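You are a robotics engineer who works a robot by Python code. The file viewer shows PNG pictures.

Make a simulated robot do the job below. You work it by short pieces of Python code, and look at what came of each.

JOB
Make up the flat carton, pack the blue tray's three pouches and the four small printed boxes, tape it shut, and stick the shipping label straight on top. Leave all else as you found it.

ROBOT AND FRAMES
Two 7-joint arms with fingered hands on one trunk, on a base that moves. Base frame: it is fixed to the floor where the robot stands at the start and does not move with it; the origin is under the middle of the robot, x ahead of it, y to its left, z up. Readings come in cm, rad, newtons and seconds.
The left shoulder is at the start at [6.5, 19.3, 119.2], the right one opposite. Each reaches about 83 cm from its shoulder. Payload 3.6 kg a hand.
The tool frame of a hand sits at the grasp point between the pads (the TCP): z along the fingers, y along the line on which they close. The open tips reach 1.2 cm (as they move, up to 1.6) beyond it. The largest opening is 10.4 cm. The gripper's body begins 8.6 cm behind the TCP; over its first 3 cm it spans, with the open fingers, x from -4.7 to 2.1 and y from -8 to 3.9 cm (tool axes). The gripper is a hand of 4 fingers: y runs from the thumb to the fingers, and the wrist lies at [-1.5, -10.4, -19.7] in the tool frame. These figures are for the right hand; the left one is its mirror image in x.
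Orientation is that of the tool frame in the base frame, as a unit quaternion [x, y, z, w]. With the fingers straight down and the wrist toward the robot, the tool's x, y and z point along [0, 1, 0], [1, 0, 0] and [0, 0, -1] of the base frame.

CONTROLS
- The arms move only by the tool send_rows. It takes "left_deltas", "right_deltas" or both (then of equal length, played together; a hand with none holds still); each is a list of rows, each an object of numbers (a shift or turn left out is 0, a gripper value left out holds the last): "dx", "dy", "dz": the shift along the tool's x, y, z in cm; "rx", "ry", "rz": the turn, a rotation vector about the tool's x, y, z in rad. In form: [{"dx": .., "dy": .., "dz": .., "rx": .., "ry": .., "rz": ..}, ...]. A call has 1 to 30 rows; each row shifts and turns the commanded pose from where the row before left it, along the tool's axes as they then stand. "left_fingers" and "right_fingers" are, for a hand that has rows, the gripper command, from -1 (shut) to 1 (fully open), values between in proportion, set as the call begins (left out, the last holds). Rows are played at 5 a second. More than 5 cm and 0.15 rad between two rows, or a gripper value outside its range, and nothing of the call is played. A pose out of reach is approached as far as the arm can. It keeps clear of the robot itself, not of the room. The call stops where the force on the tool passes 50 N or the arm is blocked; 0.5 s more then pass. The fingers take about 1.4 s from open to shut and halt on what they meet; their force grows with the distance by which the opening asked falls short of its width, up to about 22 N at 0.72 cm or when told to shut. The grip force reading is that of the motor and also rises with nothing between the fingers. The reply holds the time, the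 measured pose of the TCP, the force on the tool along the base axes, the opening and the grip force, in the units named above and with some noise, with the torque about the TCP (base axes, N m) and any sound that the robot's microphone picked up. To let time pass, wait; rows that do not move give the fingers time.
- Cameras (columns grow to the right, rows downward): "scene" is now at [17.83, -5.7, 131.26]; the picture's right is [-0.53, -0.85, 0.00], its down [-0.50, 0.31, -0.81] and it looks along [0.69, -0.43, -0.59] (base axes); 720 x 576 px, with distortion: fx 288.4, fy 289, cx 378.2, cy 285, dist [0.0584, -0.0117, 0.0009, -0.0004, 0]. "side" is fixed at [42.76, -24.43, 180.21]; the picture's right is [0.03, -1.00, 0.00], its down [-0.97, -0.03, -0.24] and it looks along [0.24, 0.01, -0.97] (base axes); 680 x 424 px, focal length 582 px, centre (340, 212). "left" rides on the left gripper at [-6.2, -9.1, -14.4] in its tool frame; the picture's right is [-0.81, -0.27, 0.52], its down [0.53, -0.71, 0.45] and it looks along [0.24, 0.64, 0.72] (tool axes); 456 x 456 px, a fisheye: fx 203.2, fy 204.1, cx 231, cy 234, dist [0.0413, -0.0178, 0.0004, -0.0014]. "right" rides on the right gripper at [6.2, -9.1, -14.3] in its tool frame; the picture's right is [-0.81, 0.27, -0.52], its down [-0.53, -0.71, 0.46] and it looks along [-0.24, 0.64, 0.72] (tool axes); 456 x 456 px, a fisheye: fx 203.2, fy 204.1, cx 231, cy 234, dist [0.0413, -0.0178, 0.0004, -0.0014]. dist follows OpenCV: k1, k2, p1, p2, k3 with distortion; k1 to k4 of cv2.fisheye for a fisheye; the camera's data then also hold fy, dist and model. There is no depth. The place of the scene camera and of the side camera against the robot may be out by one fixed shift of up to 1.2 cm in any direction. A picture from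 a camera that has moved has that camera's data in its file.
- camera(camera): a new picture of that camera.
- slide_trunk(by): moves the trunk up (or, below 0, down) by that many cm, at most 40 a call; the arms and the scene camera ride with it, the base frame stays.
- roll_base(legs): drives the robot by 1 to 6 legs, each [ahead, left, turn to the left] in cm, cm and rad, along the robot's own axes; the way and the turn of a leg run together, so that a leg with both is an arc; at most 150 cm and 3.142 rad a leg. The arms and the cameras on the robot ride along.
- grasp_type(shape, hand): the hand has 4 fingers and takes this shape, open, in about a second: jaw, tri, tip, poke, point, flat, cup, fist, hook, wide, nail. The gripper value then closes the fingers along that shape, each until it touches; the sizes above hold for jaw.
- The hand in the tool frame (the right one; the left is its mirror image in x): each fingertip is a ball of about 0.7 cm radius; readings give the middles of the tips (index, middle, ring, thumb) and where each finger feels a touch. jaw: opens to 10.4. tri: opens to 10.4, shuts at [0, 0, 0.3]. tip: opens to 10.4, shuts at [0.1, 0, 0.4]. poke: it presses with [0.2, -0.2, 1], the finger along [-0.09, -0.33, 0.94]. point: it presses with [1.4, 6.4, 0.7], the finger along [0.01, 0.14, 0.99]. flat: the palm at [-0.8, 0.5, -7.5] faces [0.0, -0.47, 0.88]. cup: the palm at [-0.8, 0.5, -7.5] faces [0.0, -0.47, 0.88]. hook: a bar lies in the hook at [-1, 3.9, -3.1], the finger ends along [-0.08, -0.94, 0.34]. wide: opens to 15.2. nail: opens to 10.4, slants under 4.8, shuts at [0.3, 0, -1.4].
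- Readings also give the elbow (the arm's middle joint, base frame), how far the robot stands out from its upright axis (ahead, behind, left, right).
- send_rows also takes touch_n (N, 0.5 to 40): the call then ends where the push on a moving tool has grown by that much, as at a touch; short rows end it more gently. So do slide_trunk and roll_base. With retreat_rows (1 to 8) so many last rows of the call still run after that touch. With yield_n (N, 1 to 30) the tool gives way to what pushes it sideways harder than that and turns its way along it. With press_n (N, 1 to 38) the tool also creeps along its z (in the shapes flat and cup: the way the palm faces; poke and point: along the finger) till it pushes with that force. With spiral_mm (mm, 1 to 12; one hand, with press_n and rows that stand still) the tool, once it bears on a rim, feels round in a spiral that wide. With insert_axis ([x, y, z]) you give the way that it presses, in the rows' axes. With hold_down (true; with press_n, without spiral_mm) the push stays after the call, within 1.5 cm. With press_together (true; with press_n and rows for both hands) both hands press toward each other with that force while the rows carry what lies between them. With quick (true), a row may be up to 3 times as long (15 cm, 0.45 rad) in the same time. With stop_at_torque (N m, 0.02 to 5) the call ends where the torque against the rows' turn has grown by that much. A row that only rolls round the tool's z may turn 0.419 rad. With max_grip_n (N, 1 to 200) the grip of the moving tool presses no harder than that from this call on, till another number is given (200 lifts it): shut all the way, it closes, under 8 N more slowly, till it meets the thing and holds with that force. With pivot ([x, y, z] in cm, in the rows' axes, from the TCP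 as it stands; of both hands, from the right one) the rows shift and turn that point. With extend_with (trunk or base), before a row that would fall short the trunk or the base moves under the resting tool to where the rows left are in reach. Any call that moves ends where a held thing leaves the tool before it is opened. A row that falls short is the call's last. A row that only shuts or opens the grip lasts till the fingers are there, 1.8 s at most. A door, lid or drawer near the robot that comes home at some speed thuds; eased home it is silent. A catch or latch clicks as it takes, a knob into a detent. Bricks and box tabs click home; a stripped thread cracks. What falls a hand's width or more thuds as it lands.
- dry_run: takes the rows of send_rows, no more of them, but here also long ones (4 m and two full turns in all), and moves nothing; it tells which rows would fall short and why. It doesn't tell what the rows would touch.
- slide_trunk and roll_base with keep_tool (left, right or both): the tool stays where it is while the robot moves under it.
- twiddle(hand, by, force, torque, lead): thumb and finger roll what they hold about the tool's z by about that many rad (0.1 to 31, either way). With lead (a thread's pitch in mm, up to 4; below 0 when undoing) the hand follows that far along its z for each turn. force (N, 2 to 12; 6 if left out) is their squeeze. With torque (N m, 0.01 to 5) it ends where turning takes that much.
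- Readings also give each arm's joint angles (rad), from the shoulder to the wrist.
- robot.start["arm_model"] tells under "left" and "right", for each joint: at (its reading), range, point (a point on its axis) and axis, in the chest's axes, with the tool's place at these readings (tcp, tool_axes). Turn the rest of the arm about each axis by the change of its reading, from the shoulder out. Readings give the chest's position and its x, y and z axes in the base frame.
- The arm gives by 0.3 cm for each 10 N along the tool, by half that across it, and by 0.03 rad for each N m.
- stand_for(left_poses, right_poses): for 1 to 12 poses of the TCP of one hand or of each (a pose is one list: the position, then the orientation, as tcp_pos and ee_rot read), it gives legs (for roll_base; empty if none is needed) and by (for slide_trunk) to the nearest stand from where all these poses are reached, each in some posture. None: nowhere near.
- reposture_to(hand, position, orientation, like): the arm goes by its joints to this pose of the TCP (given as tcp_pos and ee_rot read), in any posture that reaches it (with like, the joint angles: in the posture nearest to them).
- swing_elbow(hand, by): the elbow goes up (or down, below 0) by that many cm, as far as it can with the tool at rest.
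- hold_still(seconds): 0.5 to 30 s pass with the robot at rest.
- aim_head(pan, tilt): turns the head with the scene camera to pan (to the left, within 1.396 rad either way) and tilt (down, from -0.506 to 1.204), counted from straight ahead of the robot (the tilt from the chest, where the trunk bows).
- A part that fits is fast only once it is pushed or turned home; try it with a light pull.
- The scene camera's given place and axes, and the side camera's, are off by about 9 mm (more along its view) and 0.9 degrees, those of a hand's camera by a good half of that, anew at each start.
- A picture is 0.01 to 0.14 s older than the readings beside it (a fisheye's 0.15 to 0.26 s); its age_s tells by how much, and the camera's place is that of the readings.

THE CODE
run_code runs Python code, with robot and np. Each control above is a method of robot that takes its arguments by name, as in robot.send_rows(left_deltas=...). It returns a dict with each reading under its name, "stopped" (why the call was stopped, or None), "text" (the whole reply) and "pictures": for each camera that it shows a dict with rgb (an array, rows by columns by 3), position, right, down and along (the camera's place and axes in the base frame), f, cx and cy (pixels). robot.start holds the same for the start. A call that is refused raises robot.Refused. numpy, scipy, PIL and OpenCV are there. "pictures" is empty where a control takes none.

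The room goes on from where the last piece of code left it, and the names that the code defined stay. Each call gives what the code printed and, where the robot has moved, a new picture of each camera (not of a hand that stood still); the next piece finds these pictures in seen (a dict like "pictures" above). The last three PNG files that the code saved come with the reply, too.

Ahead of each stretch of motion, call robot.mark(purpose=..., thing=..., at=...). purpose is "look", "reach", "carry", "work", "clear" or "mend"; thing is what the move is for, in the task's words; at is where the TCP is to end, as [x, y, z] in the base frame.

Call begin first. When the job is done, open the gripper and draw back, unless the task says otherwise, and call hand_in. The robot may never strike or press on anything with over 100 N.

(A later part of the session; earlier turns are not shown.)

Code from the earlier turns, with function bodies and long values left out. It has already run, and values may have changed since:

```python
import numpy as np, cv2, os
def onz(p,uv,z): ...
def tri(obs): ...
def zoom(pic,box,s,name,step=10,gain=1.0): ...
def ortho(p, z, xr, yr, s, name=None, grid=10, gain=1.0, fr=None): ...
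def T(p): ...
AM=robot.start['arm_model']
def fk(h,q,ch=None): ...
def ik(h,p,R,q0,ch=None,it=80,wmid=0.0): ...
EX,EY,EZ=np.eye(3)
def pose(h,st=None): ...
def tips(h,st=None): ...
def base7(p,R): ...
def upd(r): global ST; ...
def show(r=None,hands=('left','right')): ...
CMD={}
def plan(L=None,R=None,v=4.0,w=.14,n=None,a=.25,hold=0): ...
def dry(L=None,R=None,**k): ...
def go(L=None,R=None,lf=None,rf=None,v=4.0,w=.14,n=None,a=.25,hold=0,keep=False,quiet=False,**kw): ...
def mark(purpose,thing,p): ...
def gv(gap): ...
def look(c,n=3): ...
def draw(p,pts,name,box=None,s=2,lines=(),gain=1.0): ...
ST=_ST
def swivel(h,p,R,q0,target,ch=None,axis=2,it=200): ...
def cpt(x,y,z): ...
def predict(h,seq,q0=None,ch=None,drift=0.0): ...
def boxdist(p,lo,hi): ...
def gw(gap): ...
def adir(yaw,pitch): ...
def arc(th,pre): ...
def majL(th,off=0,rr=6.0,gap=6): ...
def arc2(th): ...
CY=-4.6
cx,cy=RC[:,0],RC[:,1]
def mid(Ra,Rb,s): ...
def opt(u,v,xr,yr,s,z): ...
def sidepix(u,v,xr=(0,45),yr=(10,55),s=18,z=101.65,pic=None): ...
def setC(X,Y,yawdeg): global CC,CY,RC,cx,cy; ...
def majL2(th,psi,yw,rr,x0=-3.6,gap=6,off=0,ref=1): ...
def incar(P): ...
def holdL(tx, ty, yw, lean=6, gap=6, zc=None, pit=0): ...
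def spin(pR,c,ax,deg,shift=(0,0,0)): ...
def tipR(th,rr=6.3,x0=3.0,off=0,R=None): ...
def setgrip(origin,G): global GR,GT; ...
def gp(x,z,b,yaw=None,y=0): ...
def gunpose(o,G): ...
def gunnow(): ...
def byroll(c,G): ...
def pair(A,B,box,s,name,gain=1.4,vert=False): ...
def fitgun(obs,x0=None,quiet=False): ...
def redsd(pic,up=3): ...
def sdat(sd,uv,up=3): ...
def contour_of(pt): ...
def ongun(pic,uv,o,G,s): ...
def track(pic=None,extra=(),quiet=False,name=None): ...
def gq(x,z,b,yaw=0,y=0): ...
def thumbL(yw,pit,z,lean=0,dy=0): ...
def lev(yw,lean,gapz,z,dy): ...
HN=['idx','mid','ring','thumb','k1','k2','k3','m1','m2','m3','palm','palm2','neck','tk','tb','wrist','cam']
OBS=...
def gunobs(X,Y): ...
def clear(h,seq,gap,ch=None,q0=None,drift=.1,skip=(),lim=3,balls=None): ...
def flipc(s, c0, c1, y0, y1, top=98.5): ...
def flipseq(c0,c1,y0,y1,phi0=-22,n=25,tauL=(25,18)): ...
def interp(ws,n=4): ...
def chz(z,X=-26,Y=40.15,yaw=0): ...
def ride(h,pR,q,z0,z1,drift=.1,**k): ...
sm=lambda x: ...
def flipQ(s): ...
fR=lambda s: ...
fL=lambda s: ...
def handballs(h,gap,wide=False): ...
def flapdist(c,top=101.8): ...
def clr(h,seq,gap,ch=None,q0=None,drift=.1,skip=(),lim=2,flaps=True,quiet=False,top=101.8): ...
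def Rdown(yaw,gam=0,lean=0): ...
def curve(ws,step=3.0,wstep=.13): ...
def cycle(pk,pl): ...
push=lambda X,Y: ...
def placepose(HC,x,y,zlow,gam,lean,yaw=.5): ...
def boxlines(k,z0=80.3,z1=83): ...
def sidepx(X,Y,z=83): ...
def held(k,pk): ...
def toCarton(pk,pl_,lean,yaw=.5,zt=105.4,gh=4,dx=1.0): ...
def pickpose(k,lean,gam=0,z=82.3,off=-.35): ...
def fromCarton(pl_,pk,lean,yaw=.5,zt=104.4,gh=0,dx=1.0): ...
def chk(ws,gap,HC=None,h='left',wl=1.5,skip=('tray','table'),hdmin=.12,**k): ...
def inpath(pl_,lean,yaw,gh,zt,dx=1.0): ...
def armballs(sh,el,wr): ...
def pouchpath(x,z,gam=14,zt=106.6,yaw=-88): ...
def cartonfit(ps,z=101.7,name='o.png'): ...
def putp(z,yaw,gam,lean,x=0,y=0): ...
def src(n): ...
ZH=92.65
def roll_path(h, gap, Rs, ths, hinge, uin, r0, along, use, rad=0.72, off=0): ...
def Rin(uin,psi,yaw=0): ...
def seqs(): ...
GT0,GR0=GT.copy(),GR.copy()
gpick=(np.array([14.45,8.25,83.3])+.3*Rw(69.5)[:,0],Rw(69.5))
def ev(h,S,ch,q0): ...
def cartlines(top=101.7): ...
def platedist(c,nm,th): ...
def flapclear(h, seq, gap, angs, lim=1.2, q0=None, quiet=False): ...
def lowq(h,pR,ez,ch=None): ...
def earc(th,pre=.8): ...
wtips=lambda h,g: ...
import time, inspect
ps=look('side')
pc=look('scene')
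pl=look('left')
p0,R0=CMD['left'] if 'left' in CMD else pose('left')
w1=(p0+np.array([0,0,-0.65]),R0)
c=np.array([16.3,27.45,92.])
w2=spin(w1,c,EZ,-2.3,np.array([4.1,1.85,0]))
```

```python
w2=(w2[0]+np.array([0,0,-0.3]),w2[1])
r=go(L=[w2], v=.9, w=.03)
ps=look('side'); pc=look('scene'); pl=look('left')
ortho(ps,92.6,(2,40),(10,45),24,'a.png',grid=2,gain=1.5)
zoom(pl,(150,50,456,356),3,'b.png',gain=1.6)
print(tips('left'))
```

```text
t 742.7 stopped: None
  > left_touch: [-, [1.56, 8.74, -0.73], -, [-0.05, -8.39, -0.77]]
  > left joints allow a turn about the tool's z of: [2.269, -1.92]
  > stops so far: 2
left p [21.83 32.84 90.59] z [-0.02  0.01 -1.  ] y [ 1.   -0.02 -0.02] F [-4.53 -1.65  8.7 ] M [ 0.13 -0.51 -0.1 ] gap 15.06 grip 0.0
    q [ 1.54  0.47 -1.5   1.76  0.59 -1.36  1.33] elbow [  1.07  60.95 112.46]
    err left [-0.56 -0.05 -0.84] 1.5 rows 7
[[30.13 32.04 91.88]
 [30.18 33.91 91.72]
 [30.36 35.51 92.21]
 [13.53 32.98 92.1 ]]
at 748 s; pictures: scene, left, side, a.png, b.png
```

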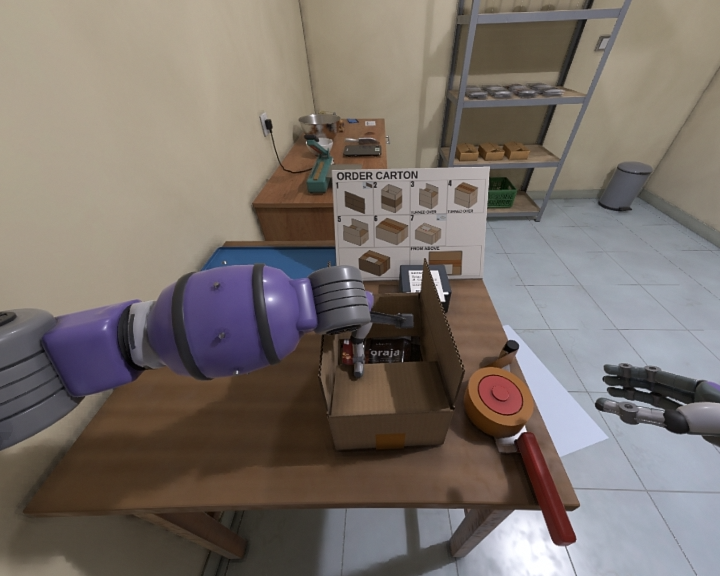

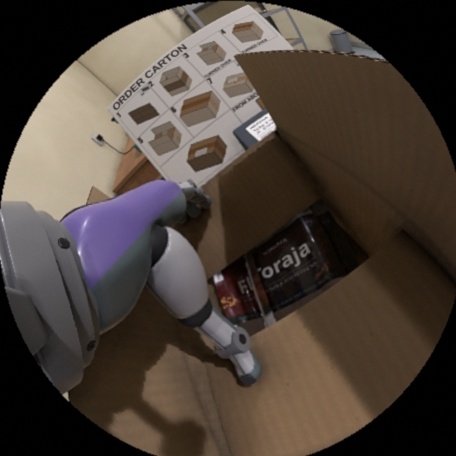

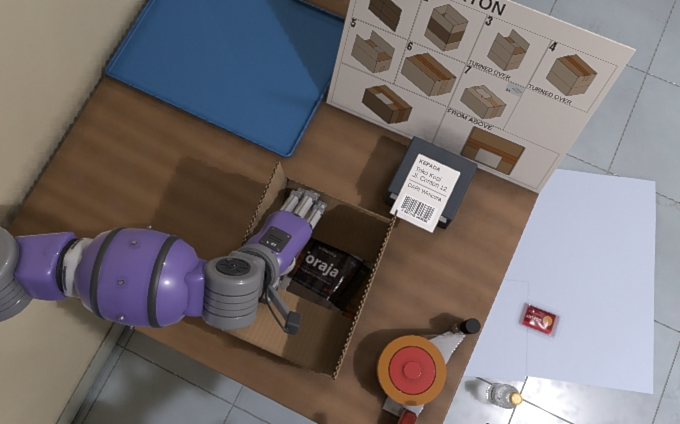

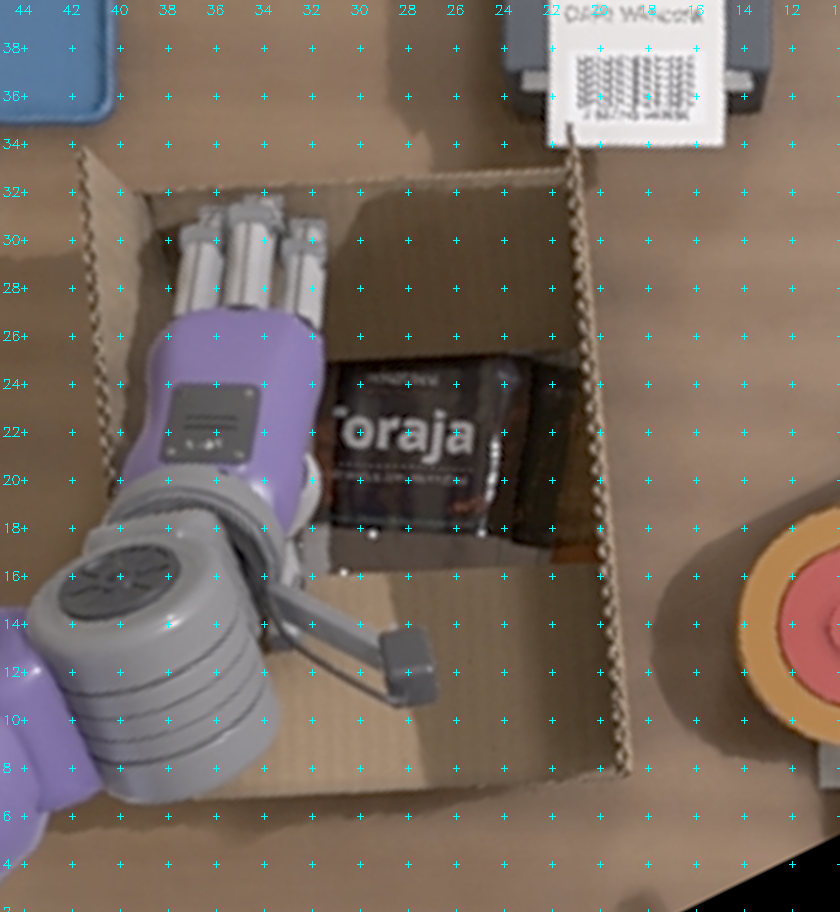

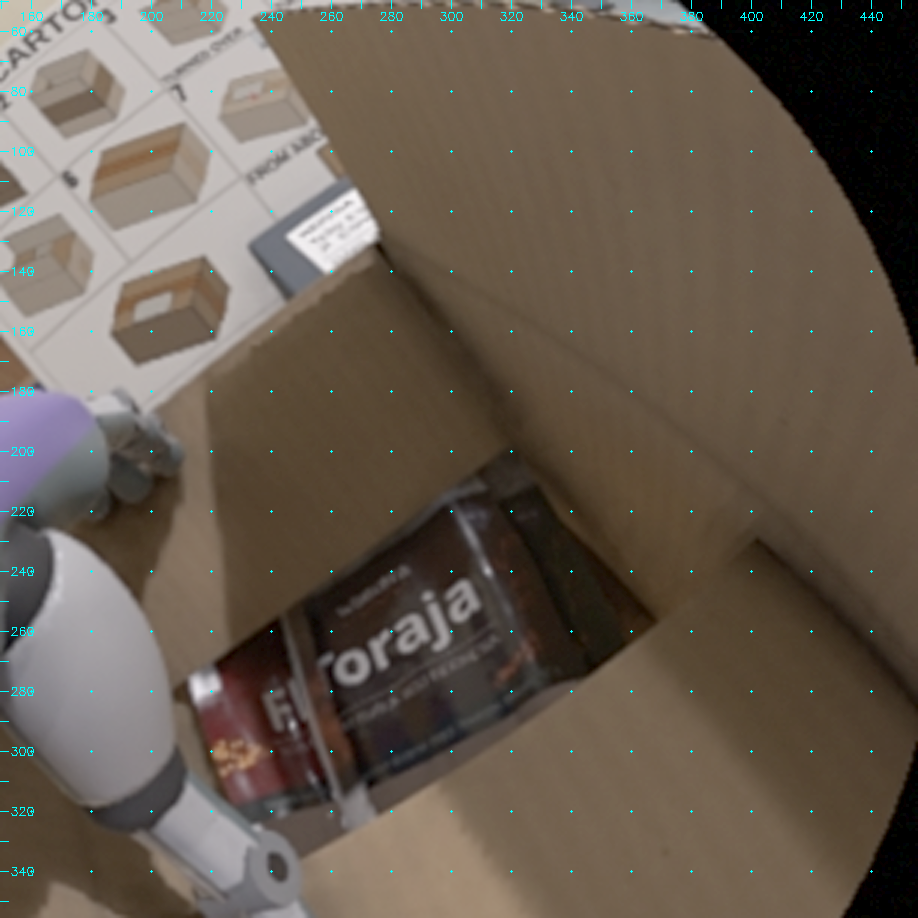

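```python
setC(19.65,29.3,5.0)
cartonfit(ps)
import re
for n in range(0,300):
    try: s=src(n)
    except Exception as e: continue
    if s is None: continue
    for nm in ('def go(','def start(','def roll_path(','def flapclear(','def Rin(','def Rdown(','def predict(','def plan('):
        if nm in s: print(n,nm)
```

```text
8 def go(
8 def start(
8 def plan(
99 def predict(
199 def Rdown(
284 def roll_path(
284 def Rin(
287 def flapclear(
at 748 s; pictures: o.png
```

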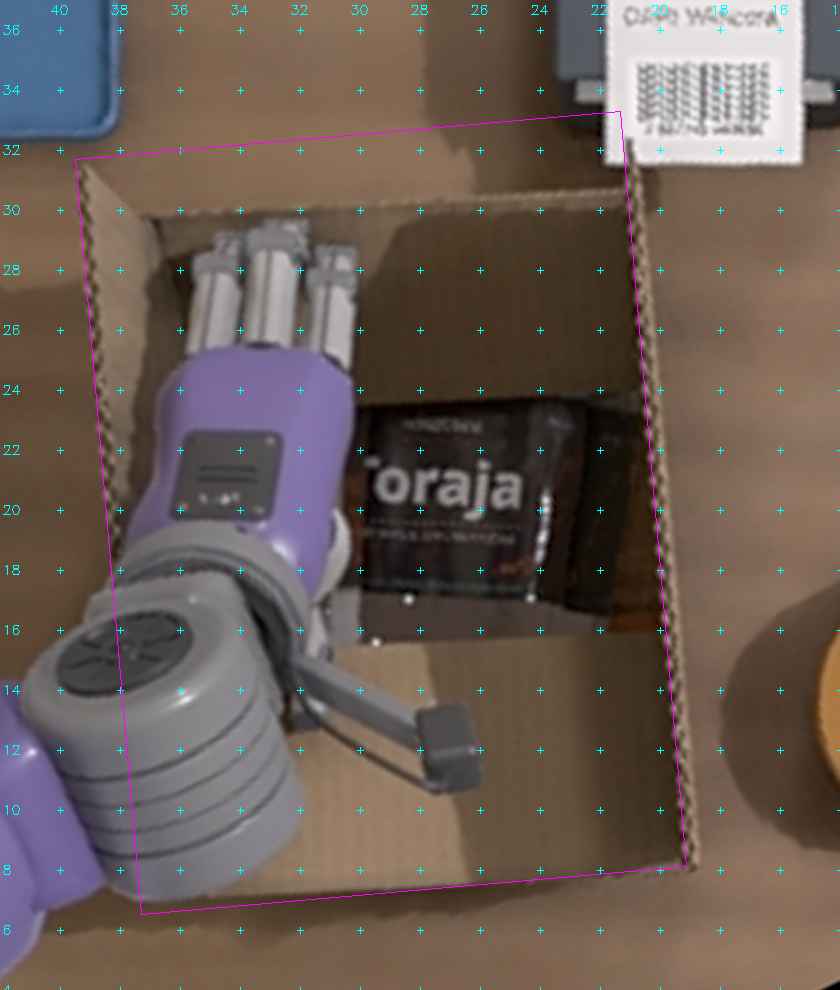

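```python
setC(19.65,29.2,5.0)
th=np.linspace(0,90,12)
rm=roll_path('right',.5,[Rin(cy,np.interp(t,[0,90],[36,55]),-12) for t in th],th,cpt(0,-9.12,ZH),cy,7.2,-4.5,[0,1,2,3])
for w in rm[::3]+[rm[-1]]: print(incar(w[0]).round(1), w[0].round(1))
pre=[(rm[0][0]-cy*2.0+[0,0,.3],rm[0][1])]
rows,seq=plan(R=pre+[rm[0]],v=3)
pr_=flapclear('right',seq['right'],.5,dict(right=0,left=0))
for x in pr_[::2]: print(x[0].round(2),x[2].round(0))
pr2=flapclear('right',rm,.5,dict(right=th,left=0),q0=pr_[-1][0])
print(pr2[-1][0].round(2),pr2[-1][2].round(0))
print(ST['right_joint angles'],T(ST['right_elbow']),np.array(AM['right']['range']).T)
dry(R=pre+rm,v=3)
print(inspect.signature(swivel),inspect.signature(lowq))
```

```text
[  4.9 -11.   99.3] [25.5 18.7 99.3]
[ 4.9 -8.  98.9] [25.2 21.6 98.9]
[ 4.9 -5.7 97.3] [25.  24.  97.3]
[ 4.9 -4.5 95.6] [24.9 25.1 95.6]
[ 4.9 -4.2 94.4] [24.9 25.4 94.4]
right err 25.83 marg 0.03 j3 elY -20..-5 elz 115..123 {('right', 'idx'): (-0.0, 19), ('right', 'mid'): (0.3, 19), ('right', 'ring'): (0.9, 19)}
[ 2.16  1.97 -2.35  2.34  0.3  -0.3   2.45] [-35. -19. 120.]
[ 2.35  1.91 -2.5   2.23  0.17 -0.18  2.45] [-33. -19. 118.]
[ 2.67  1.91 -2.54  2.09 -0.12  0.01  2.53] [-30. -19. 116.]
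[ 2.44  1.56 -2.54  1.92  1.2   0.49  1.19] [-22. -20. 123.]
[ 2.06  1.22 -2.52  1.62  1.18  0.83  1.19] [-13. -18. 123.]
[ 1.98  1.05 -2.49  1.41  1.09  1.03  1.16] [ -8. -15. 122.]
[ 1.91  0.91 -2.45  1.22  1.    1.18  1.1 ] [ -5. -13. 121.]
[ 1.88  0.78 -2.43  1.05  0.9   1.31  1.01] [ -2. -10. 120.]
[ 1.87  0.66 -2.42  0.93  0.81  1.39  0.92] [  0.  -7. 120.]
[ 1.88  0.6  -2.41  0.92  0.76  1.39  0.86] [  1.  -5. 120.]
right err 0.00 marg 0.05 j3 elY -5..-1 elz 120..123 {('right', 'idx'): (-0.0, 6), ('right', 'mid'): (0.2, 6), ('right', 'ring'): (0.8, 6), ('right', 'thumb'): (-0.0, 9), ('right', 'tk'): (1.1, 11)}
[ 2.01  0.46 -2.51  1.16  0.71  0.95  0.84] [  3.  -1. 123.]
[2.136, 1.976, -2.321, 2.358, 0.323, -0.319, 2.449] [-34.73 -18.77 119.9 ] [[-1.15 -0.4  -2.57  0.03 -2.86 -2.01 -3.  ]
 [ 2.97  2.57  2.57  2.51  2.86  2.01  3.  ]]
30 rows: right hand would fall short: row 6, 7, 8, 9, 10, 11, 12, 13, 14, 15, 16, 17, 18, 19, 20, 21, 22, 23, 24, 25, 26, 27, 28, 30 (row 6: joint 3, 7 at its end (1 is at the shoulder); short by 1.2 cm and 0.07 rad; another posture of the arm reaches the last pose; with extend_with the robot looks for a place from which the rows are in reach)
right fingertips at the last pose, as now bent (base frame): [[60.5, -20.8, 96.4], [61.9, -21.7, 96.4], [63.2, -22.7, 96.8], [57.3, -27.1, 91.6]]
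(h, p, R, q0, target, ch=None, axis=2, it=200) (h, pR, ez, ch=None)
at 752 s; pictures: scene, side
```

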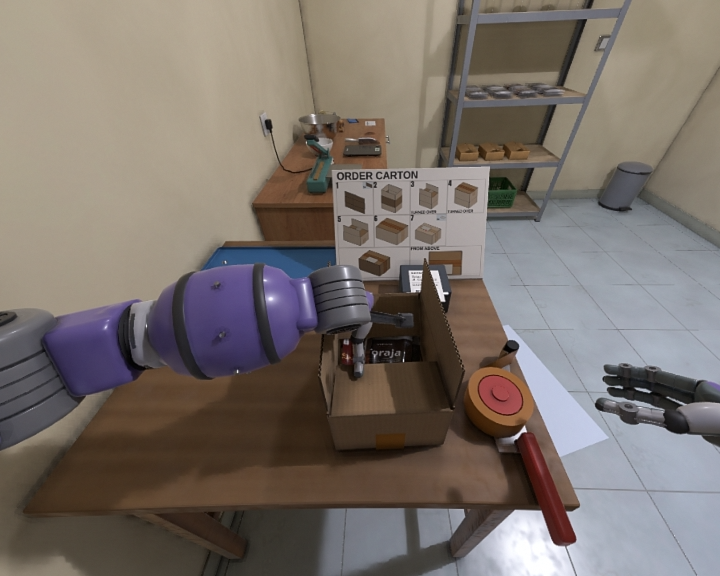

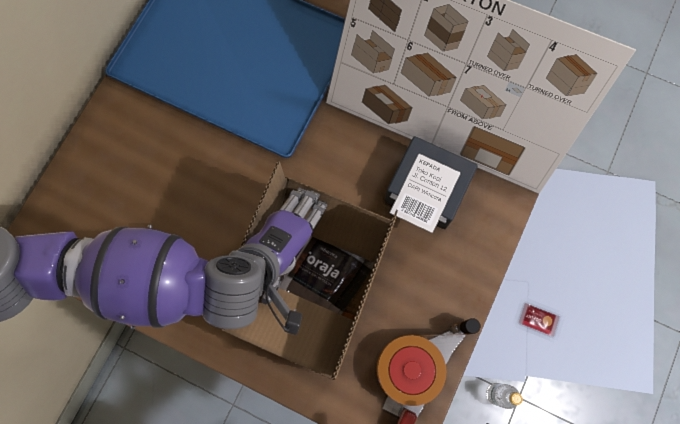

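```python
ch=None
GT,GR=GT0.copy(),GR0.copy()
tape=[gq(15.5,96,80),gq(14.0,88,83),gq(14.2,92.3,83),gq(12.6,94,82),gq(9,94,79),gq(3,94,75),gq(0,94,70),gq(-5,94,52),gq(-10,94,36),gq(-13.4,94,30),gq(-13.4,87,30),gq(-13.6,87,54)]
RS=[pre[0],rm[0],rm[-1],(gpick[0]+[0,0,12],gpick[1]),gpick,(gpick[0]+[0,0,10],gpick[1])]+tape
rg=np.array(AM['right']['range'])
rs=np.random.RandomState(0); sols=[]
for k in range(150):
    q0=rs.uniform(rg[:,0]+.2,rg[:,1]-.2)
    q,ep,er,pts=ik('right',*pre[0],q0,None,it=120)
    if ep<.05 and er<.01 and np.minimum(q-rg[:,0],rg[:,1]-q).min()>.1: sols.append((pts[3][2],q,pts[3]))
sols.sort(key=lambda s:(np.sign(s[1][5]),s[0]))
S=interp(RS,3)
last=None
for z,q,el in sols:
    if last is not None and np.abs(q-last).max()<.3: continue
    last=q
    pr_=predict('right',S,q0=q); qs=np.array([x[0] for x in pr_]); m=np.minimum(qs-rg[:,0],rg[:,1]-qs).min(0); els=np.array([x[2] for x in pr_])
    print(q.round(2),el.round(0),'err %.1f m %.2f j%d elz %.0f..%.0f min|q6| %.2f'%(max(x[4] for x in pr_),m.min(),m.argmin()+1,els[:,2].min(),els[:,2].max(),np.abs(qs[:,5]).min()))
```

```text
[ 1.1   0.24  0.2   0.89  1.64 -1.74 -1.48] [ -3.   3. 103.] err 0.0 m 0.09 j2 elz 93..105 min|q6| 1.12
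[ 1.1   0.39 -0.14  0.89  1.97 -1.58 -1.52] [ -4.  -1. 104.] err 0.0 m 0.37 j4 elz 94..106 min|q6| 0.68
[ 1.15  0.53 -0.49  0.89  2.3  -1.44 -1.61] [ -4.  -4. 106.] err 0.0 m 0.37 j4 elz 95..114 min|q6| 0.21
[ 1.24  0.63 -0.82  0.89  2.59 -1.35 -1.71] [ -4.  -6. 108.] err 0.0 m 0.22 j5 elz 96..119 min|q6| 0.09
[ 1.81  0.65 -2.23  0.89 -2.54 -1.37 -2.21] [  0.  -6. 119.] err 53.1 m 0.03 j1 elz 108..140 min|q6| 0.29
[ 1.1   0.24  0.19  0.89 -1.49  1.73  1.66] [ -3.   3. 103.] err 55.3 m 0.03 j5 elz 94..114 min|q6| 1.36
[ 1.1   0.43 -0.22  0.89 -1.09  1.54  1.6 ] [ -4.  -1. 104.] err 7.9 m 0.03 j7 elz 101..119 min|q6| 0.09
[ 1.17  0.56 -0.57  0.89 -0.77  1.42  1.51] [ -4.  -4. 107.] err 1.5 m 0.03 j7 elz 101..119 min|q6| 0.09
[ 1.26  0.65 -0.88  0.89 -0.5   1.34  1.41] [ -4.  -6. 109.] err 0.2 m 0.03 j7 elz 101..120 min|q6| 0.09
[ 1.4   0.71 -1.24  0.89 -0.2   1.3   1.28] [ -3.  -7. 111.] err 0.1 m 0.03 j7 elz 101..124 min|q6| 0.09
[ 1.55  0.73 -1.59  0.89  0.08  1.29  1.15] [ -2.  -8. 114.] err 0.0 m 0.03 j3 elz 101..130 min|q6| 0.09
[ 1.72  0.7  -2.    0.89  0.41  1.33  1.  ] [ -1.  -7. 117.] err 0.1 m 0.03 j3 elz 101..130 min|q6| 0.09
at 752 s; pictures: none, as the robot has not moved
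```

```python
qn=np.array(ST['right_joint angles'])
def jsim(h,qa,qb,n=11,gap=6.9,pr=True):
    pa=fk(h,qa)[0]; pb=fk(h,qb)[0]; hb=handballs(h,gap); worst=0; mind={}
    for s in np.linspace(0,1,n):
        q=qa+(qb-qa)*s; p,R,pts,ax=fk(h,q); t=np.clip((p-pa)@(pb-pa)/((pb-pa)@(pb-pa)),0,1); d=np.linalg.norm(p-pa-t*(pb-pa)); worst=max(worst,d)
        balls=[(p+R@b[:3],b[3]) for b in hb]+[(c,r_) for _,c,r_ in armballs(pts[1],pts[3],pts[5])]
        for c,r_ in balls:
            ds={'carton':boxdist(incar(c),np.array([-12.8,-9.3,80]),np.array([12.8,9.3,102]))}
            ds.update({b:boxdist(c,np.array(lo,float),np.array(hi,float)) for b,(lo,hi) in OBS.items()})
            for k,v in ds.items(): mind[k]=min(mind.get(k,99),round(float(v-r_),1))
        if pr: print('%.1f'%s,p.round(0),'dev %.0f'%d,'z',R[:,2].round(2),'el',pts[3].round(0),'wr',pts[5].round(0))
    return round(worst,1),mind
print(OBS)
for tgt in [(pre[0][0]+[-3,-8,3],pre[0][1]),(pre[0][0]+[-6,-14,3],pre[0][1])]:
    for seed in ([1.1,.39,-.14,.89,1.97,-1.58,-1.52],[1.15,.53,-.49,.89,2.3,-1.44,-1.61]):
        q,ep,er,pts=ik('right',*tgt,np.array(seed),None,it=120); print(tgt[0].round(1),q.round(2),ep,pts[3].round(0)); print(jsim('right',qn,q,pr=seed[0]==1.1))
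```

```text
{'table': ([-0.5, 0, 70], [72, 82, 80.05]), 'wall': ([-100, 82.9, 0], [200, 99, 200]), 'printer': ([38.2, 12, 80], [50, 24.6, 87.8]), 'label': ([35, 14.5, 87], [39, 22.4, 88.3]), 'card': ([51, 0, 80], [66, 42, 107]), 'tray': ([38, 43, 80], [69, 82.5, 81.2]), 'roll': ([9.5, 3.1999999999999993, 80], [19.5, 13.2, 85.8]), 'hub': ([13.1, 6.799999999999999, 80], [15.9, 9.6, 86.7]), 'roller': ([19.5, 1.1999999999999993, 80], [26.2, 7.199999999999999, 85.7]), 'handle': ([-4.5, 4.699999999999999, 80], [9.5, 7.199999999999999, 85.2])}
[ 22.7   8.7 102.6] [ 1.05  0.54 -0.06  0.96  2.06 -1.69 -1.44] 0.001200081637795802 [ -6.  -5. 105.]
0.0 [ 8. -0. 99.] dev 0 z [ 0.52  0.75 -0.42] el [-35. -19. 120.] wr [-10.  -8. 109.]
0.1 [12. -6. 98.] dev 7 z [ 0.45  0.56 -0.69] el [-31. -20. 122.] wr [ -5. -11. 112.]
0.2 [ 16. -10.  99.] dev 13 z [ 0.37  0.35 -0.86] el [-26. -21. 123.] wr [  0. -12. 115.]
0.3 [ 20. -11. 101.] dev 16 z [ 0.26  0.18 -0.95] el [-22. -20. 123.] wr [  5. -12. 118.]
0.4 [ 23. -11. 102.] dev 17 z [ 0.15  0.07 -0.99] el [-17. -19. 122.] wr [ 10. -11. 120.]
0.5 [ 25.  -8. 103.] dev 16 z [ 0.03  0.03 -1.  ] el [-14. -18. 121.] wr [ 14. -10. 122.]
0.6 [ 26.  -4. 103.] dev 13 z [-0.05  0.05 -1.  ] el [-10. -16. 118.] wr [ 17.  -9. 123.]
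0.7 [ 26.  -0. 103.] dev 9 z [-0.1   0.14 -0.98] el [ -8. -14. 115.] wr [ 20. -10. 122.]
0.8 [ 25.   4. 103.] dev 5 z [-0.09  0.31 -0.95] el [ -6. -11. 112.] wr [ 22. -11. 119.]
0.9 [ 24.   7. 103.] dev 2 z [-0.03  0.55 -0.84] el [ -6.  -8. 108.] wr [ 22. -13. 114.]
1.0 [ 23.   9. 103.] dev 0 z [ 0.1   0.8  -0.59] el [ -6.  -5. 105.] wr [ 21. -13. 106.]
(np.float64(17.1), {'carton': 8.7, 'table': 14.8, 'wall': 70.7, 'printer': 17.7, 'label': 17.2, 'card': 17.7, 'tray': 41.1, 'roll': 10.7, 'hub': 13.0, 'roller': 12.6, 'handle': 12.1})
[ 22.7   8.7 102.6] [ 1.1   0.7  -0.42  0.96  2.38 -1.55 -1.55] 0.0013526411531462291 [ -7.  -8. 107.]
(np.float64(15.9), {'carton': 8.7, 'table': 14.8, 'wall': 70.7, 'printer': 16.6, 'label': 15.6, 'card': 21.2, 'tray': 40.5, 'roll': 10.7, 'hub': 12.5, 'roller': 10.9, 'handle': 12.1})
[ 19.7   2.7 102.6] [ 1.02  0.64 -0.    0.92  2.12 -1.81 -1.47] 0.0003632118940304817 [ -8.  -8. 106.]
0.0 [ 8. -0. 99.] dev 0 z [ 0.52  0.75 -0.42] el [-35. -19. 120.] wr [-10.  -8. 109.]
0.1 [12. -7. 98.] dev 8 z [ 0.46  0.55 -0.7 ] el [-31. -20. 122.] wr [ -6. -11. 112.]
0.2 [ 16. -12.  99.] dev 13 z [ 0.37  0.33 -0.87] el [-27. -21. 123.] wr [ -0. -13. 115.]
0.3 [ 19. -14. 101.] dev 16 z [ 0.25  0.15 -0.96] el [-23. -20. 123.] wr [  5. -13. 118.]
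0.4 [ 22. -14. 102.] dev 16 z [ 0.11  0.05 -0.99] el [-19. -20. 123.] wr [  9. -13. 121.]
0.5 [ 23. -12. 103.] dev 15 z [-0.02  0.02 -1.  ] el [-15. -19. 121.] wr [ 13. -12. 123.]
0.6 [ 24.  -8. 103.] dev 12 z [-0.12  0.05 -0.99] el [-12. -17. 119.] wr [ 16. -13. 123.]
0.7 [ 23.  -5. 103.] dev 8 z [-0.17  0.14 -0.98] el [-10. -15. 116.] wr [ 18. -14. 123.]
0.8 [ 22.  -1. 103.] dev 5 z [-0.15  0.31 -0.94] el [ -8. -13. 113.] wr [ 20. -16. 119.]
0.9 [ 21.   2. 103.] dev 2 z [-0.06  0.55 -0.84] el [ -8. -11. 109.] wr [ 20. -18. 114.]
1.0 [ 20.   3. 103.] dev 0 z [ 0.1   0.8  -0.59] el [ -8.  -8. 106.] wr [ 18. -19. 106.]
(np.float64(16.5), {'carton': 14.1, 'table': 14.8, 'wall': 74.1, 'printer': 20.9, 'label': 20.6, 'card': 20.6, 'tray': 46.2, 'roll': 10.7, 'hub': 13.0, 'roller': 12.6, 'handle': 12.1})
[ 19.7   2.7 102.6] [ 1.06  0.8  -0.37  0.92  2.43 -1.68 -1.58] 0.0004067138786591458 [ -9. -11. 108.]
(np.float64(16.6), {'carton': 14.1, 'table': 14.8, 'wall': 75.2, 'printer': 20.6, 'label': 19.9, 'card': 24.2, 'tray': 45.7, 'roll': 10.7, 'hub': 13.0, 'roller': 11.6, 'handle': 12.1})
at 752 s; pictures: none, as the robot has not moved
```

```python
tgt=(pre[0][0]+[-1.5,-5.5,2],pre[0][1])
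q,ep,er,pts=ik('right',*tgt,np.array([1.1,.45,-.25,.9,2.1,-1.55,-1.55]),None,it=120); print(q.round(2),pts[3].round(0)); res=jsim('right',qn,q,n=21,pr=False); print(res)
if res[0]<18.5 and min(res[1].values())>5.5:
    b7=base7(*tgt)
    mark('reach','right top flap',rm[0][0])
    r=upd(robot.reposture_to(hand='right',position=list(map(float,b7[:3])),orientation=list(map(float,b7[3:])),like=list(map(float,q)))); CMD.clear(); show(r,['left','right'])
```

```text
[ 1.1   0.54 -0.21  0.91  2.14 -1.61 -1.51] [ -5.  -5. 106.]
(np.float64(17.5), {'carton': 6.1, 'table': 14.8, 'wall': 68.2, 'printer': 15.5, 'label': 14.6, 'card': 17.5, 'tray': 38.4, 'roll': 10.7, 'hub': 13.0, 'roller': 11.7, 'handle': 12.1})
t 758.7 stopped: None
  > left_touch: [-, [1.52, 8.69, -0.62], -, [0.01, -8.56, -1.04]]
  > stops so far: 2
left p [22.01 32.84 90.49] z [-0.02  0.01 -1.  ] y [ 1.   -0.01 -0.02] F [-4.29  0.22  8.2 ] M [ 0.09 -0.38  0.02] gap 15.11 grip 0.0
    q [ 1.54  0.47 -1.5   1.75  0.59 -1.36  1.33] elbow [  0.89  60.87 112.64]
right p [ 24.15  11.19 101.62] z [ 0.1   0.8  -0.59] y [0.07 0.58 0.81] F [-0.52  0.64  0.4 ] M [0.04 0.04 0.01] gap 6.85 grip 0.0
    q [ 1.09  0.53 -0.18  0.92  2.1  -1.62 -1.51] elbow [ -5.26  -4.26 105.36]
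at 759 s; pictures: scene, right, side
```

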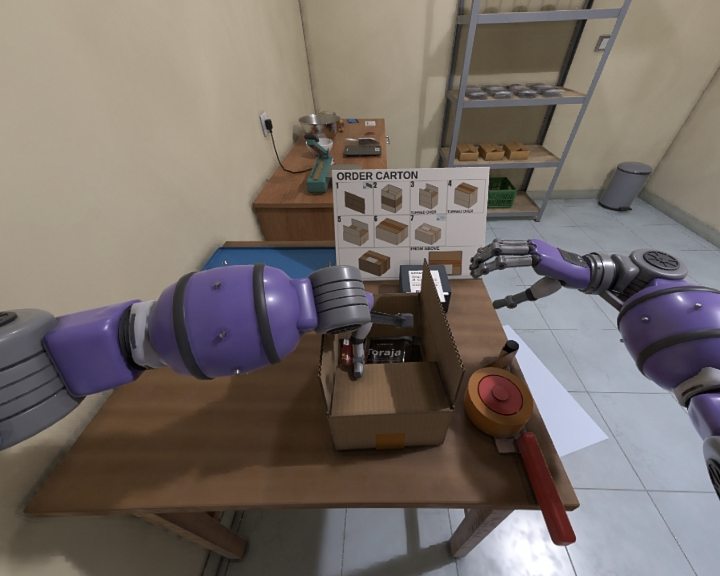

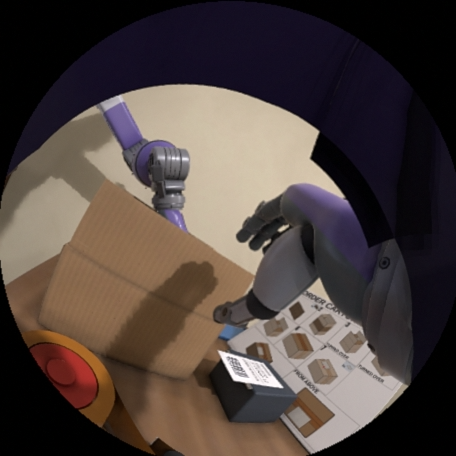

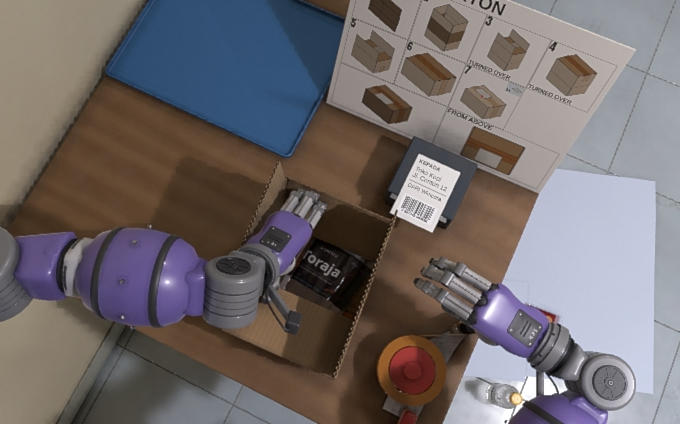

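```python
pr=look('right')
draw(pr,[],'a.png',box=(20,150,290,420),s=3.4,lines=cartlines(),gain=1.2)
def handdist(seqR,gapR,pL,gapL):
    hr=handballs('right',gapR); hl=handballs('left',gapL); hl[:4,:3]=wtips('left',gapL); best=(99,)
    for i,(p,R) in enumerate(seqR):
        pl_,Rl_=pL[i] if isinstance(pL,list) else pL
        for n1,b in zip(HN,hr):
            for n2,c in zip(HN,hl):
                d=np.linalg.norm(p+R@b[:3]-pl_-Rl_@c[:3])-b[3]-c[3]
                if d<best[0]: best=(round(float(d),1),n1,n2,i)
    return best
print(handdist(rm,.5,pose('left'),15.1))
pL=pose('left'); flapclear('left',[pL]*len(th),15.1,dict(right=th),lim=3)
flapclear('right',rm,.5,dict(right=th))
dry(R=pre+rm,v=2)
```

```text
(3.4, 'k1', 'm1', 11)
left err 0.00 marg 0.65 j6 elY 61..61 elz 113..113 {('right', 'idx'): (1.5, 11), ('body', 'mid'): (2.9, 0), ('right', 'k1'): (1.1, 10), ('right', 'k2'): (2.8, 10), ('right', 'm1'): (2.7, 8)}
right err 0.00 marg 0.51 j6 elY -1..1 elz 103..104 {('right', 'idx'): (-0.0, 6), ('right', 'mid'): (0.2, 6), ('right', 'ring'): (0.8, 6), ('right', 'thumb'): (-0.0, 9), ('right', 'tk'): (1.1, 11)}
12 rows: every row is in reach
at 767 s; pictures: scene, side, a.png
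```

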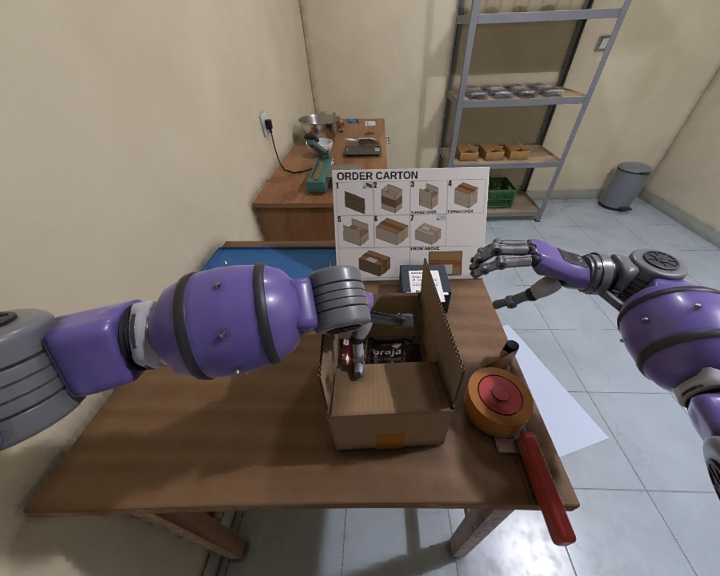

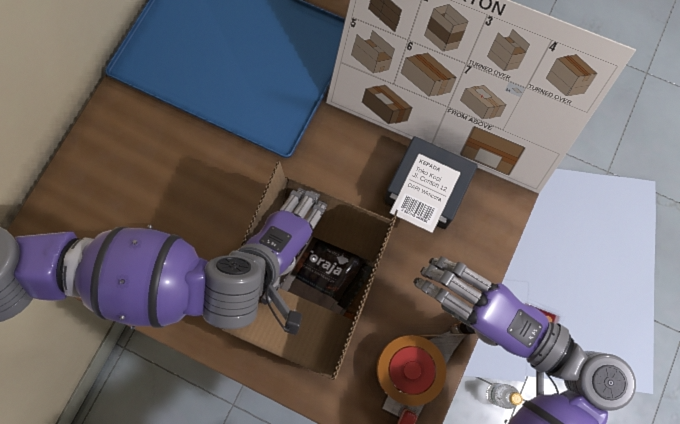

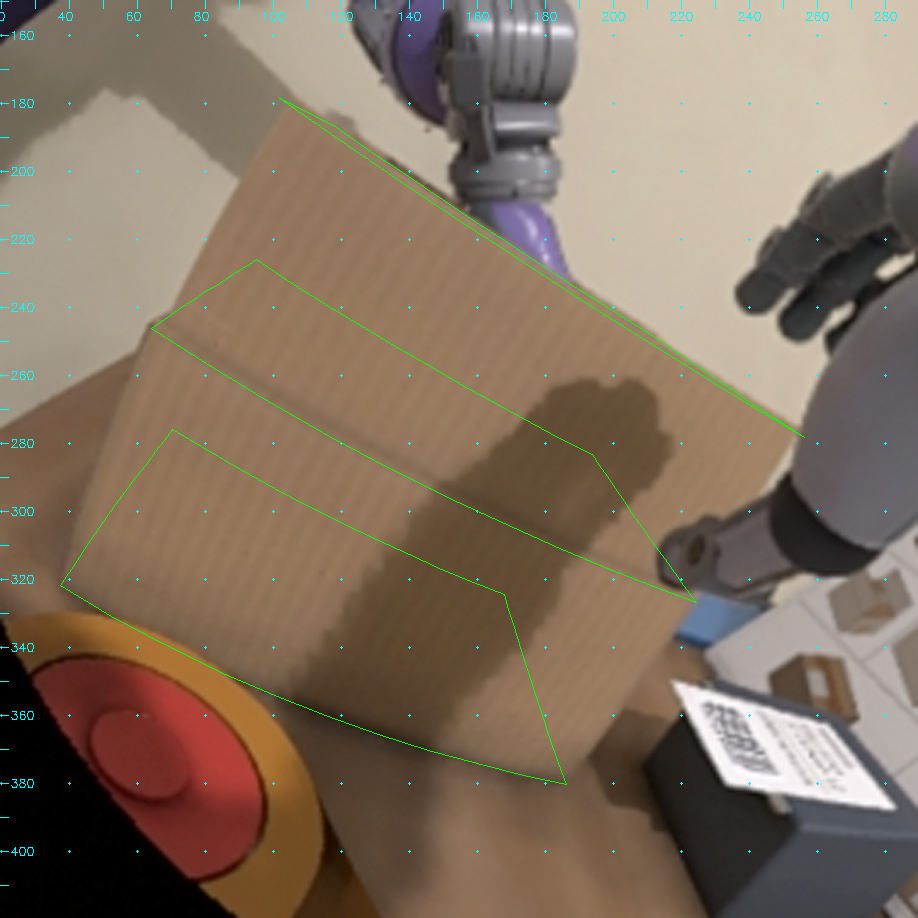

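```python
mark('reach','right top flap',rm[0][0])
r=go(R=[(rm[0][0]-cy*1.0+[0,0,.2],rm[0][1])],rf=gv(.5),v=1.4,keep=True)
if not r['stopped']:
    mark('work','right top flap',rm[-1][0])
    r=go(R=rm,v=1.0,w=.06,keep=True); show(r,['left'])
    print(np.array([incar(t) for t in tips('right')]).round(2))
```

```text
t 769.0 stopped: None
  > left_touch: [-, [1.45, 8.7, -0.61], -, [0.0, -8.5, -0.9]]
  > right joints allow a turn about the tool's z of: [4.363, -0.524]
  > stops so far: 2
right p [25.5  17.76 99.61] z [ 0.09  0.8  -0.59] y [0.07 0.58 0.81] F [-0.78  0.74  0.  ] M [-0.03 -0.01 -0.02] gap 0.43 grip 0.0
    q [ 1.09  0.41 -0.22  0.92  2.04 -1.53 -1.52] elbow [ -4.21  -0.81 103.99]
    err right [-0.07  0.06  0.1 ] 0.3 rows 7
t 772.9 stopped: None
  > left_touch: [-, [1.45, 8.71, -0.59], -, [0.03, -8.49, -0.95]]
  > right_touch: [-, -, -, [0.27, -1.03, 1.21]]
  > right joints allow a turn about the tool's z of: [2.793, -0.873]
  > stops so far: 2
right p [25.01 25.37 94.77] z [ 0.07  0.57 -0.82] y [0.1  0.81 0.58] F [ 0.05 -1.3   6.7 ] M [-0.01  0.04  0.  ] gap 0.38 grip 0.1
    q [ 1.07  0.36 -0.41  1.15  1.74 -1.31 -1.32] elbow [ -4.39   1.   102.64]
    err right [ 0.08 -0.07  0.41] 0.4 rows 15
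t 772.9 stopped: None
  > left_touch: [-, [1.45, 8.71, -0.59], -, [0.03, -8.49, -0.95]]
  > right_touch: [-, -, -, [0.27, -1.03, 1.21]]
  > right joints allow a turn about the tool's z of: [2.793, -0.873]
  > stops so far: 2
left p [21.91 32.99 90.67] z [-0.02  0.01 -1.  ] y [ 1.   -0.01 -0.02] F [-2.95  1.61  7.6 ] M [ 0.1  -0.4   0.12] gap 15.1 grip 0.1
    q [ 1.54  0.47 -1.49  1.75  0.59 -1.36  1.33] elbow [  0.89  60.87 112.64]
[[ 4.63 -3.05 94.93]
 [ 6.35 -3.62 94.95]
 [ 7.86 -3.97 95.26]
 [ 4.9  -4.73 94.04]]
at 773 s; pictures: scene, right, side
```

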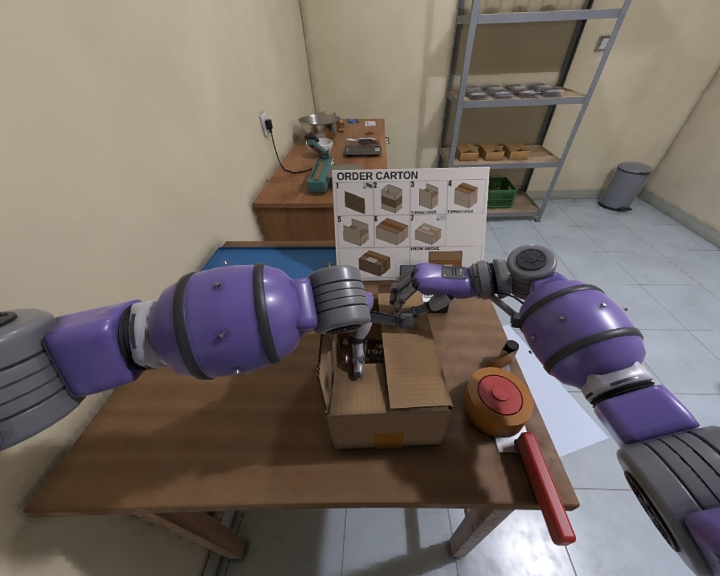

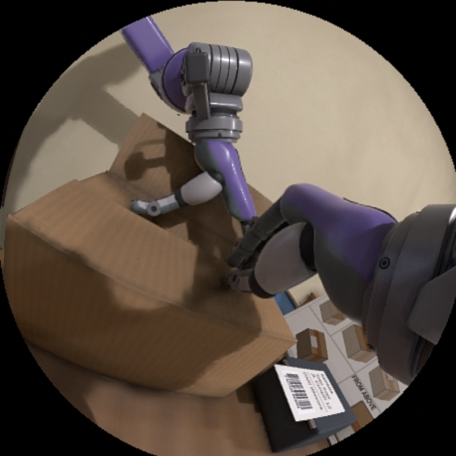

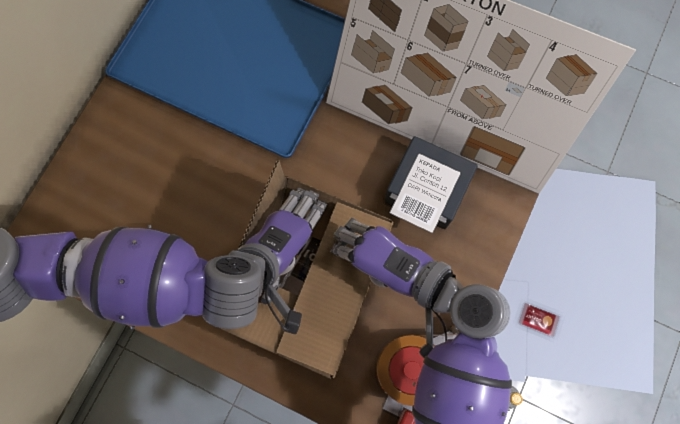

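```python
ps=look('side'); ortho(ps,92.6,(2,40),(10,45),24,'a.png',grid=2,gain=1.5)
th=np.linspace(0,90,12)
lm=roll_path('left',3.5,[Rdown(CY-80,np.interp(t,[0,90],[-6,0]),0) for t in th],th,cpt(0,9.12,ZH),-cy,7.0,-7.0,[3])
for w in lm[::3]+[lm[-1]]: print(incar(w[0]).round(1))
p0,R0=pose('left')
out=[(p0+[0,0,4.5],R0),(cpt(-1.5,4.3,102.5),Rdown(CY-18,-1,0)),(cpt(-5,6,104.3),Rdown(CY-55,-4,0)),(lm[0][0]+cy*.9+[0,0,4.0],lm[0][1]),(lm[0][0]+cy*.8+[0,0,.2],lm[0][1])]
rows,seq=plan(L=out,v=3,w=.14); N=len(seq['left']); print(N)
for g in (15.1,9,3.5):
    k={15.1:6,9:10,3.5:N}[g]; pr_=flapclear('left',seq['left'][3:k],g,dict(left=0,right=90),lim=1.5); print(handdist([pose('right')]*(k-3),.5,seq['left'][3:k],g))
pr_=predict('left',seq['left']); print([int(x[2][1]) for x in pr_])
pr2=flapclear('left',lm,3.5,dict(left=th,right=90),q0=pr_[-1][0]); print(pr2[-1][0].round(2),pr2[-1][2].round(0), handdist([pose('right')]*12,.5,lm,3.5))
dry(L=out+lm,v=3)
```

```text
[ -6.6   7.5 100.2]
[-6.6  4.6 99.6]
[-6.6  2.3 97.9]
[-6.6  1.  95.5]
[-6.5  0.7 93.8]
25
left err 0.00 marg 0.54 j6 elY 61..63 elz 115..117 {}
(4.2, 'k3', 'idx', 2)
left err 0.00 marg 0.39 j4 elY 61..67 elz 115..119 {}
(3.8, 'k1', 'idx', 2)
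left err 0.00 marg 0.37 j4 elY 61..73 elz 115..120 {('left', 'thumb'): (0.8, 21), ('wall', 'elbow'): (4.1, 16)}
(4.0, 'k1', 'k1', 1)
[61, 61, 61, 61, 62, 63, 64, 65, 66, 67, 68, 68, 69, 70, 70, 71, 71, 72, 72, 72, 72, 72, 72, 72, 72]
left err 0.00 marg 0.50 j4 elY 66..72 elz 115..118 {('right', 'idx'): (-0.1, 11), ('left', 'mid'): (1.0, 10), ('right', 'mid'): (-0.1, 11), ('left', 'ring'): (0.9, 9), ('right', 'ring'): (0.3, 11), ('left', 'thumb'): (-0.0, 7), ('wall', 'elbow'): (4.8, 0)}
[ 1.58  0.63 -1.46  1.87  1.34 -0.91 -0.12] [ -1.  66. 115.] (5.6, 'k1', 'k3', 8)
29 rows: every row is in reach
at 778 s; pictures: scene, side, a.png
```

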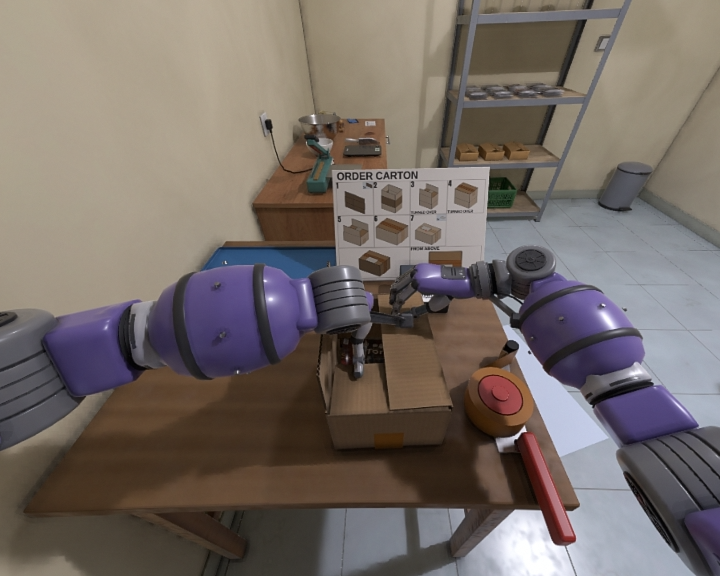

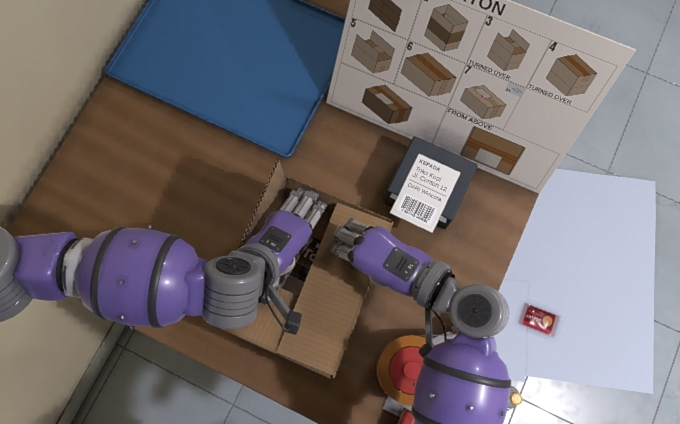

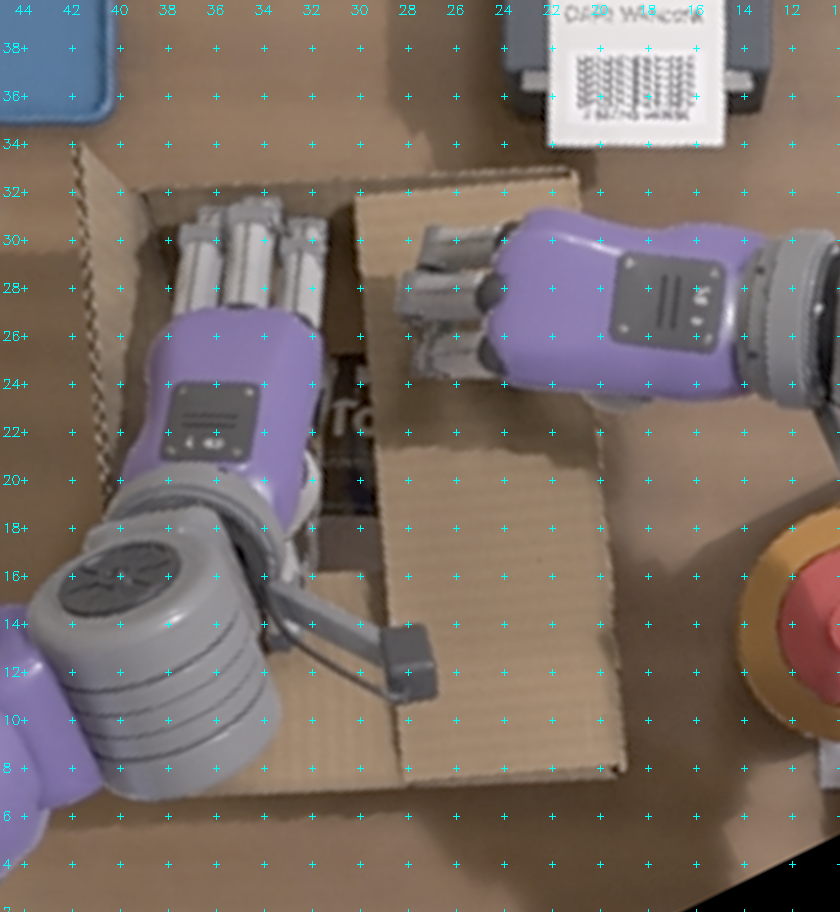

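```python
lm=roll_path('left',3.5,[Rdown(CY-80,np.interp(t,[0,60,90],[2,-2,0]),0) for t in th],th,cpt(0,9.12,ZH),-cy,7.0,-7.0,[3])
out=[(p0+[0,0,4.5],R0),(cpt(-1.5,4.3,102.5),Rdown(CY-18,0,0)),(cpt(-5,6,104.3),Rdown(CY-55,2,0)),(lm[0][0]+cy*.9+[0,0,3.8],lm[0][1]),(lm[0][0]+cy*.8+[0,0,.2],lm[0][1])]
rows,seq=plan(L=out,v=3,w=.14); pr_=flapclear('left',seq['left'][3:],3.5,dict(left=0,right=90),lim=1.5)
pr2=flapclear('left',lm,3.5,dict(left=th,right=90),q0=pr_[-1][0])
pR,RR_=CMD['right']
r=go(R=[(pR+[0,0,-.65],RR_)],v=.4,keep=True)
print(np.array([incar(t) for t in tips('right')]).round(2))
```

```text
left err 0.00 marg 0.41 j4 elY 61..71 elz 115..120 {('left', 'thumb'): (0.8, 21)}
left err 0.00 marg 0.53 j4 elY 66..70 elz 114..118 {('right', 'idx'): (-0.1, 11), ('left', 'mid'): (0.9, 10), ('right', 'mid'): (-0.1, 11), ('left', 'ring'): (0.8, 9), ('right', 'ring'): (0.3, 11), ('left', 'thumb'): (-0.0, 9)}
t 778.6 stopped: None
  > left_touch: [-, [1.49, 8.7, -0.64], -, [-0.09, -8.5, -1.01]]
  > right_touch: [-, -, -, [0.39, -1.07, 1.08]]
  > right joints allow a turn about the tool's z of: [2.793, -0.873]
  > stops so far: 2
right p [24.96 25.25 94.45] z [ 0.07  0.57 -0.82] y [0.1  0.81 0.58] F [-0.17 -4.16 11.2 ] M [-0.1   0.04  0.04] gap 0.6 grip 0.2
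    q [ 1.07  0.36 -0.41  1.14  1.74 -1.31 -1.33] elbow [ -4.39   1.   102.64]
    err right [ 0.03 -0.19  0.74] 0.3 rows 2
[[ 4.57 -3.17 94.61]
 [ 6.29 -3.74 94.63]
 [ 7.8  -4.1  94.95]
 [ 4.73 -4.84 93.87]]
at 779 s; pictures: scene, right, side
```

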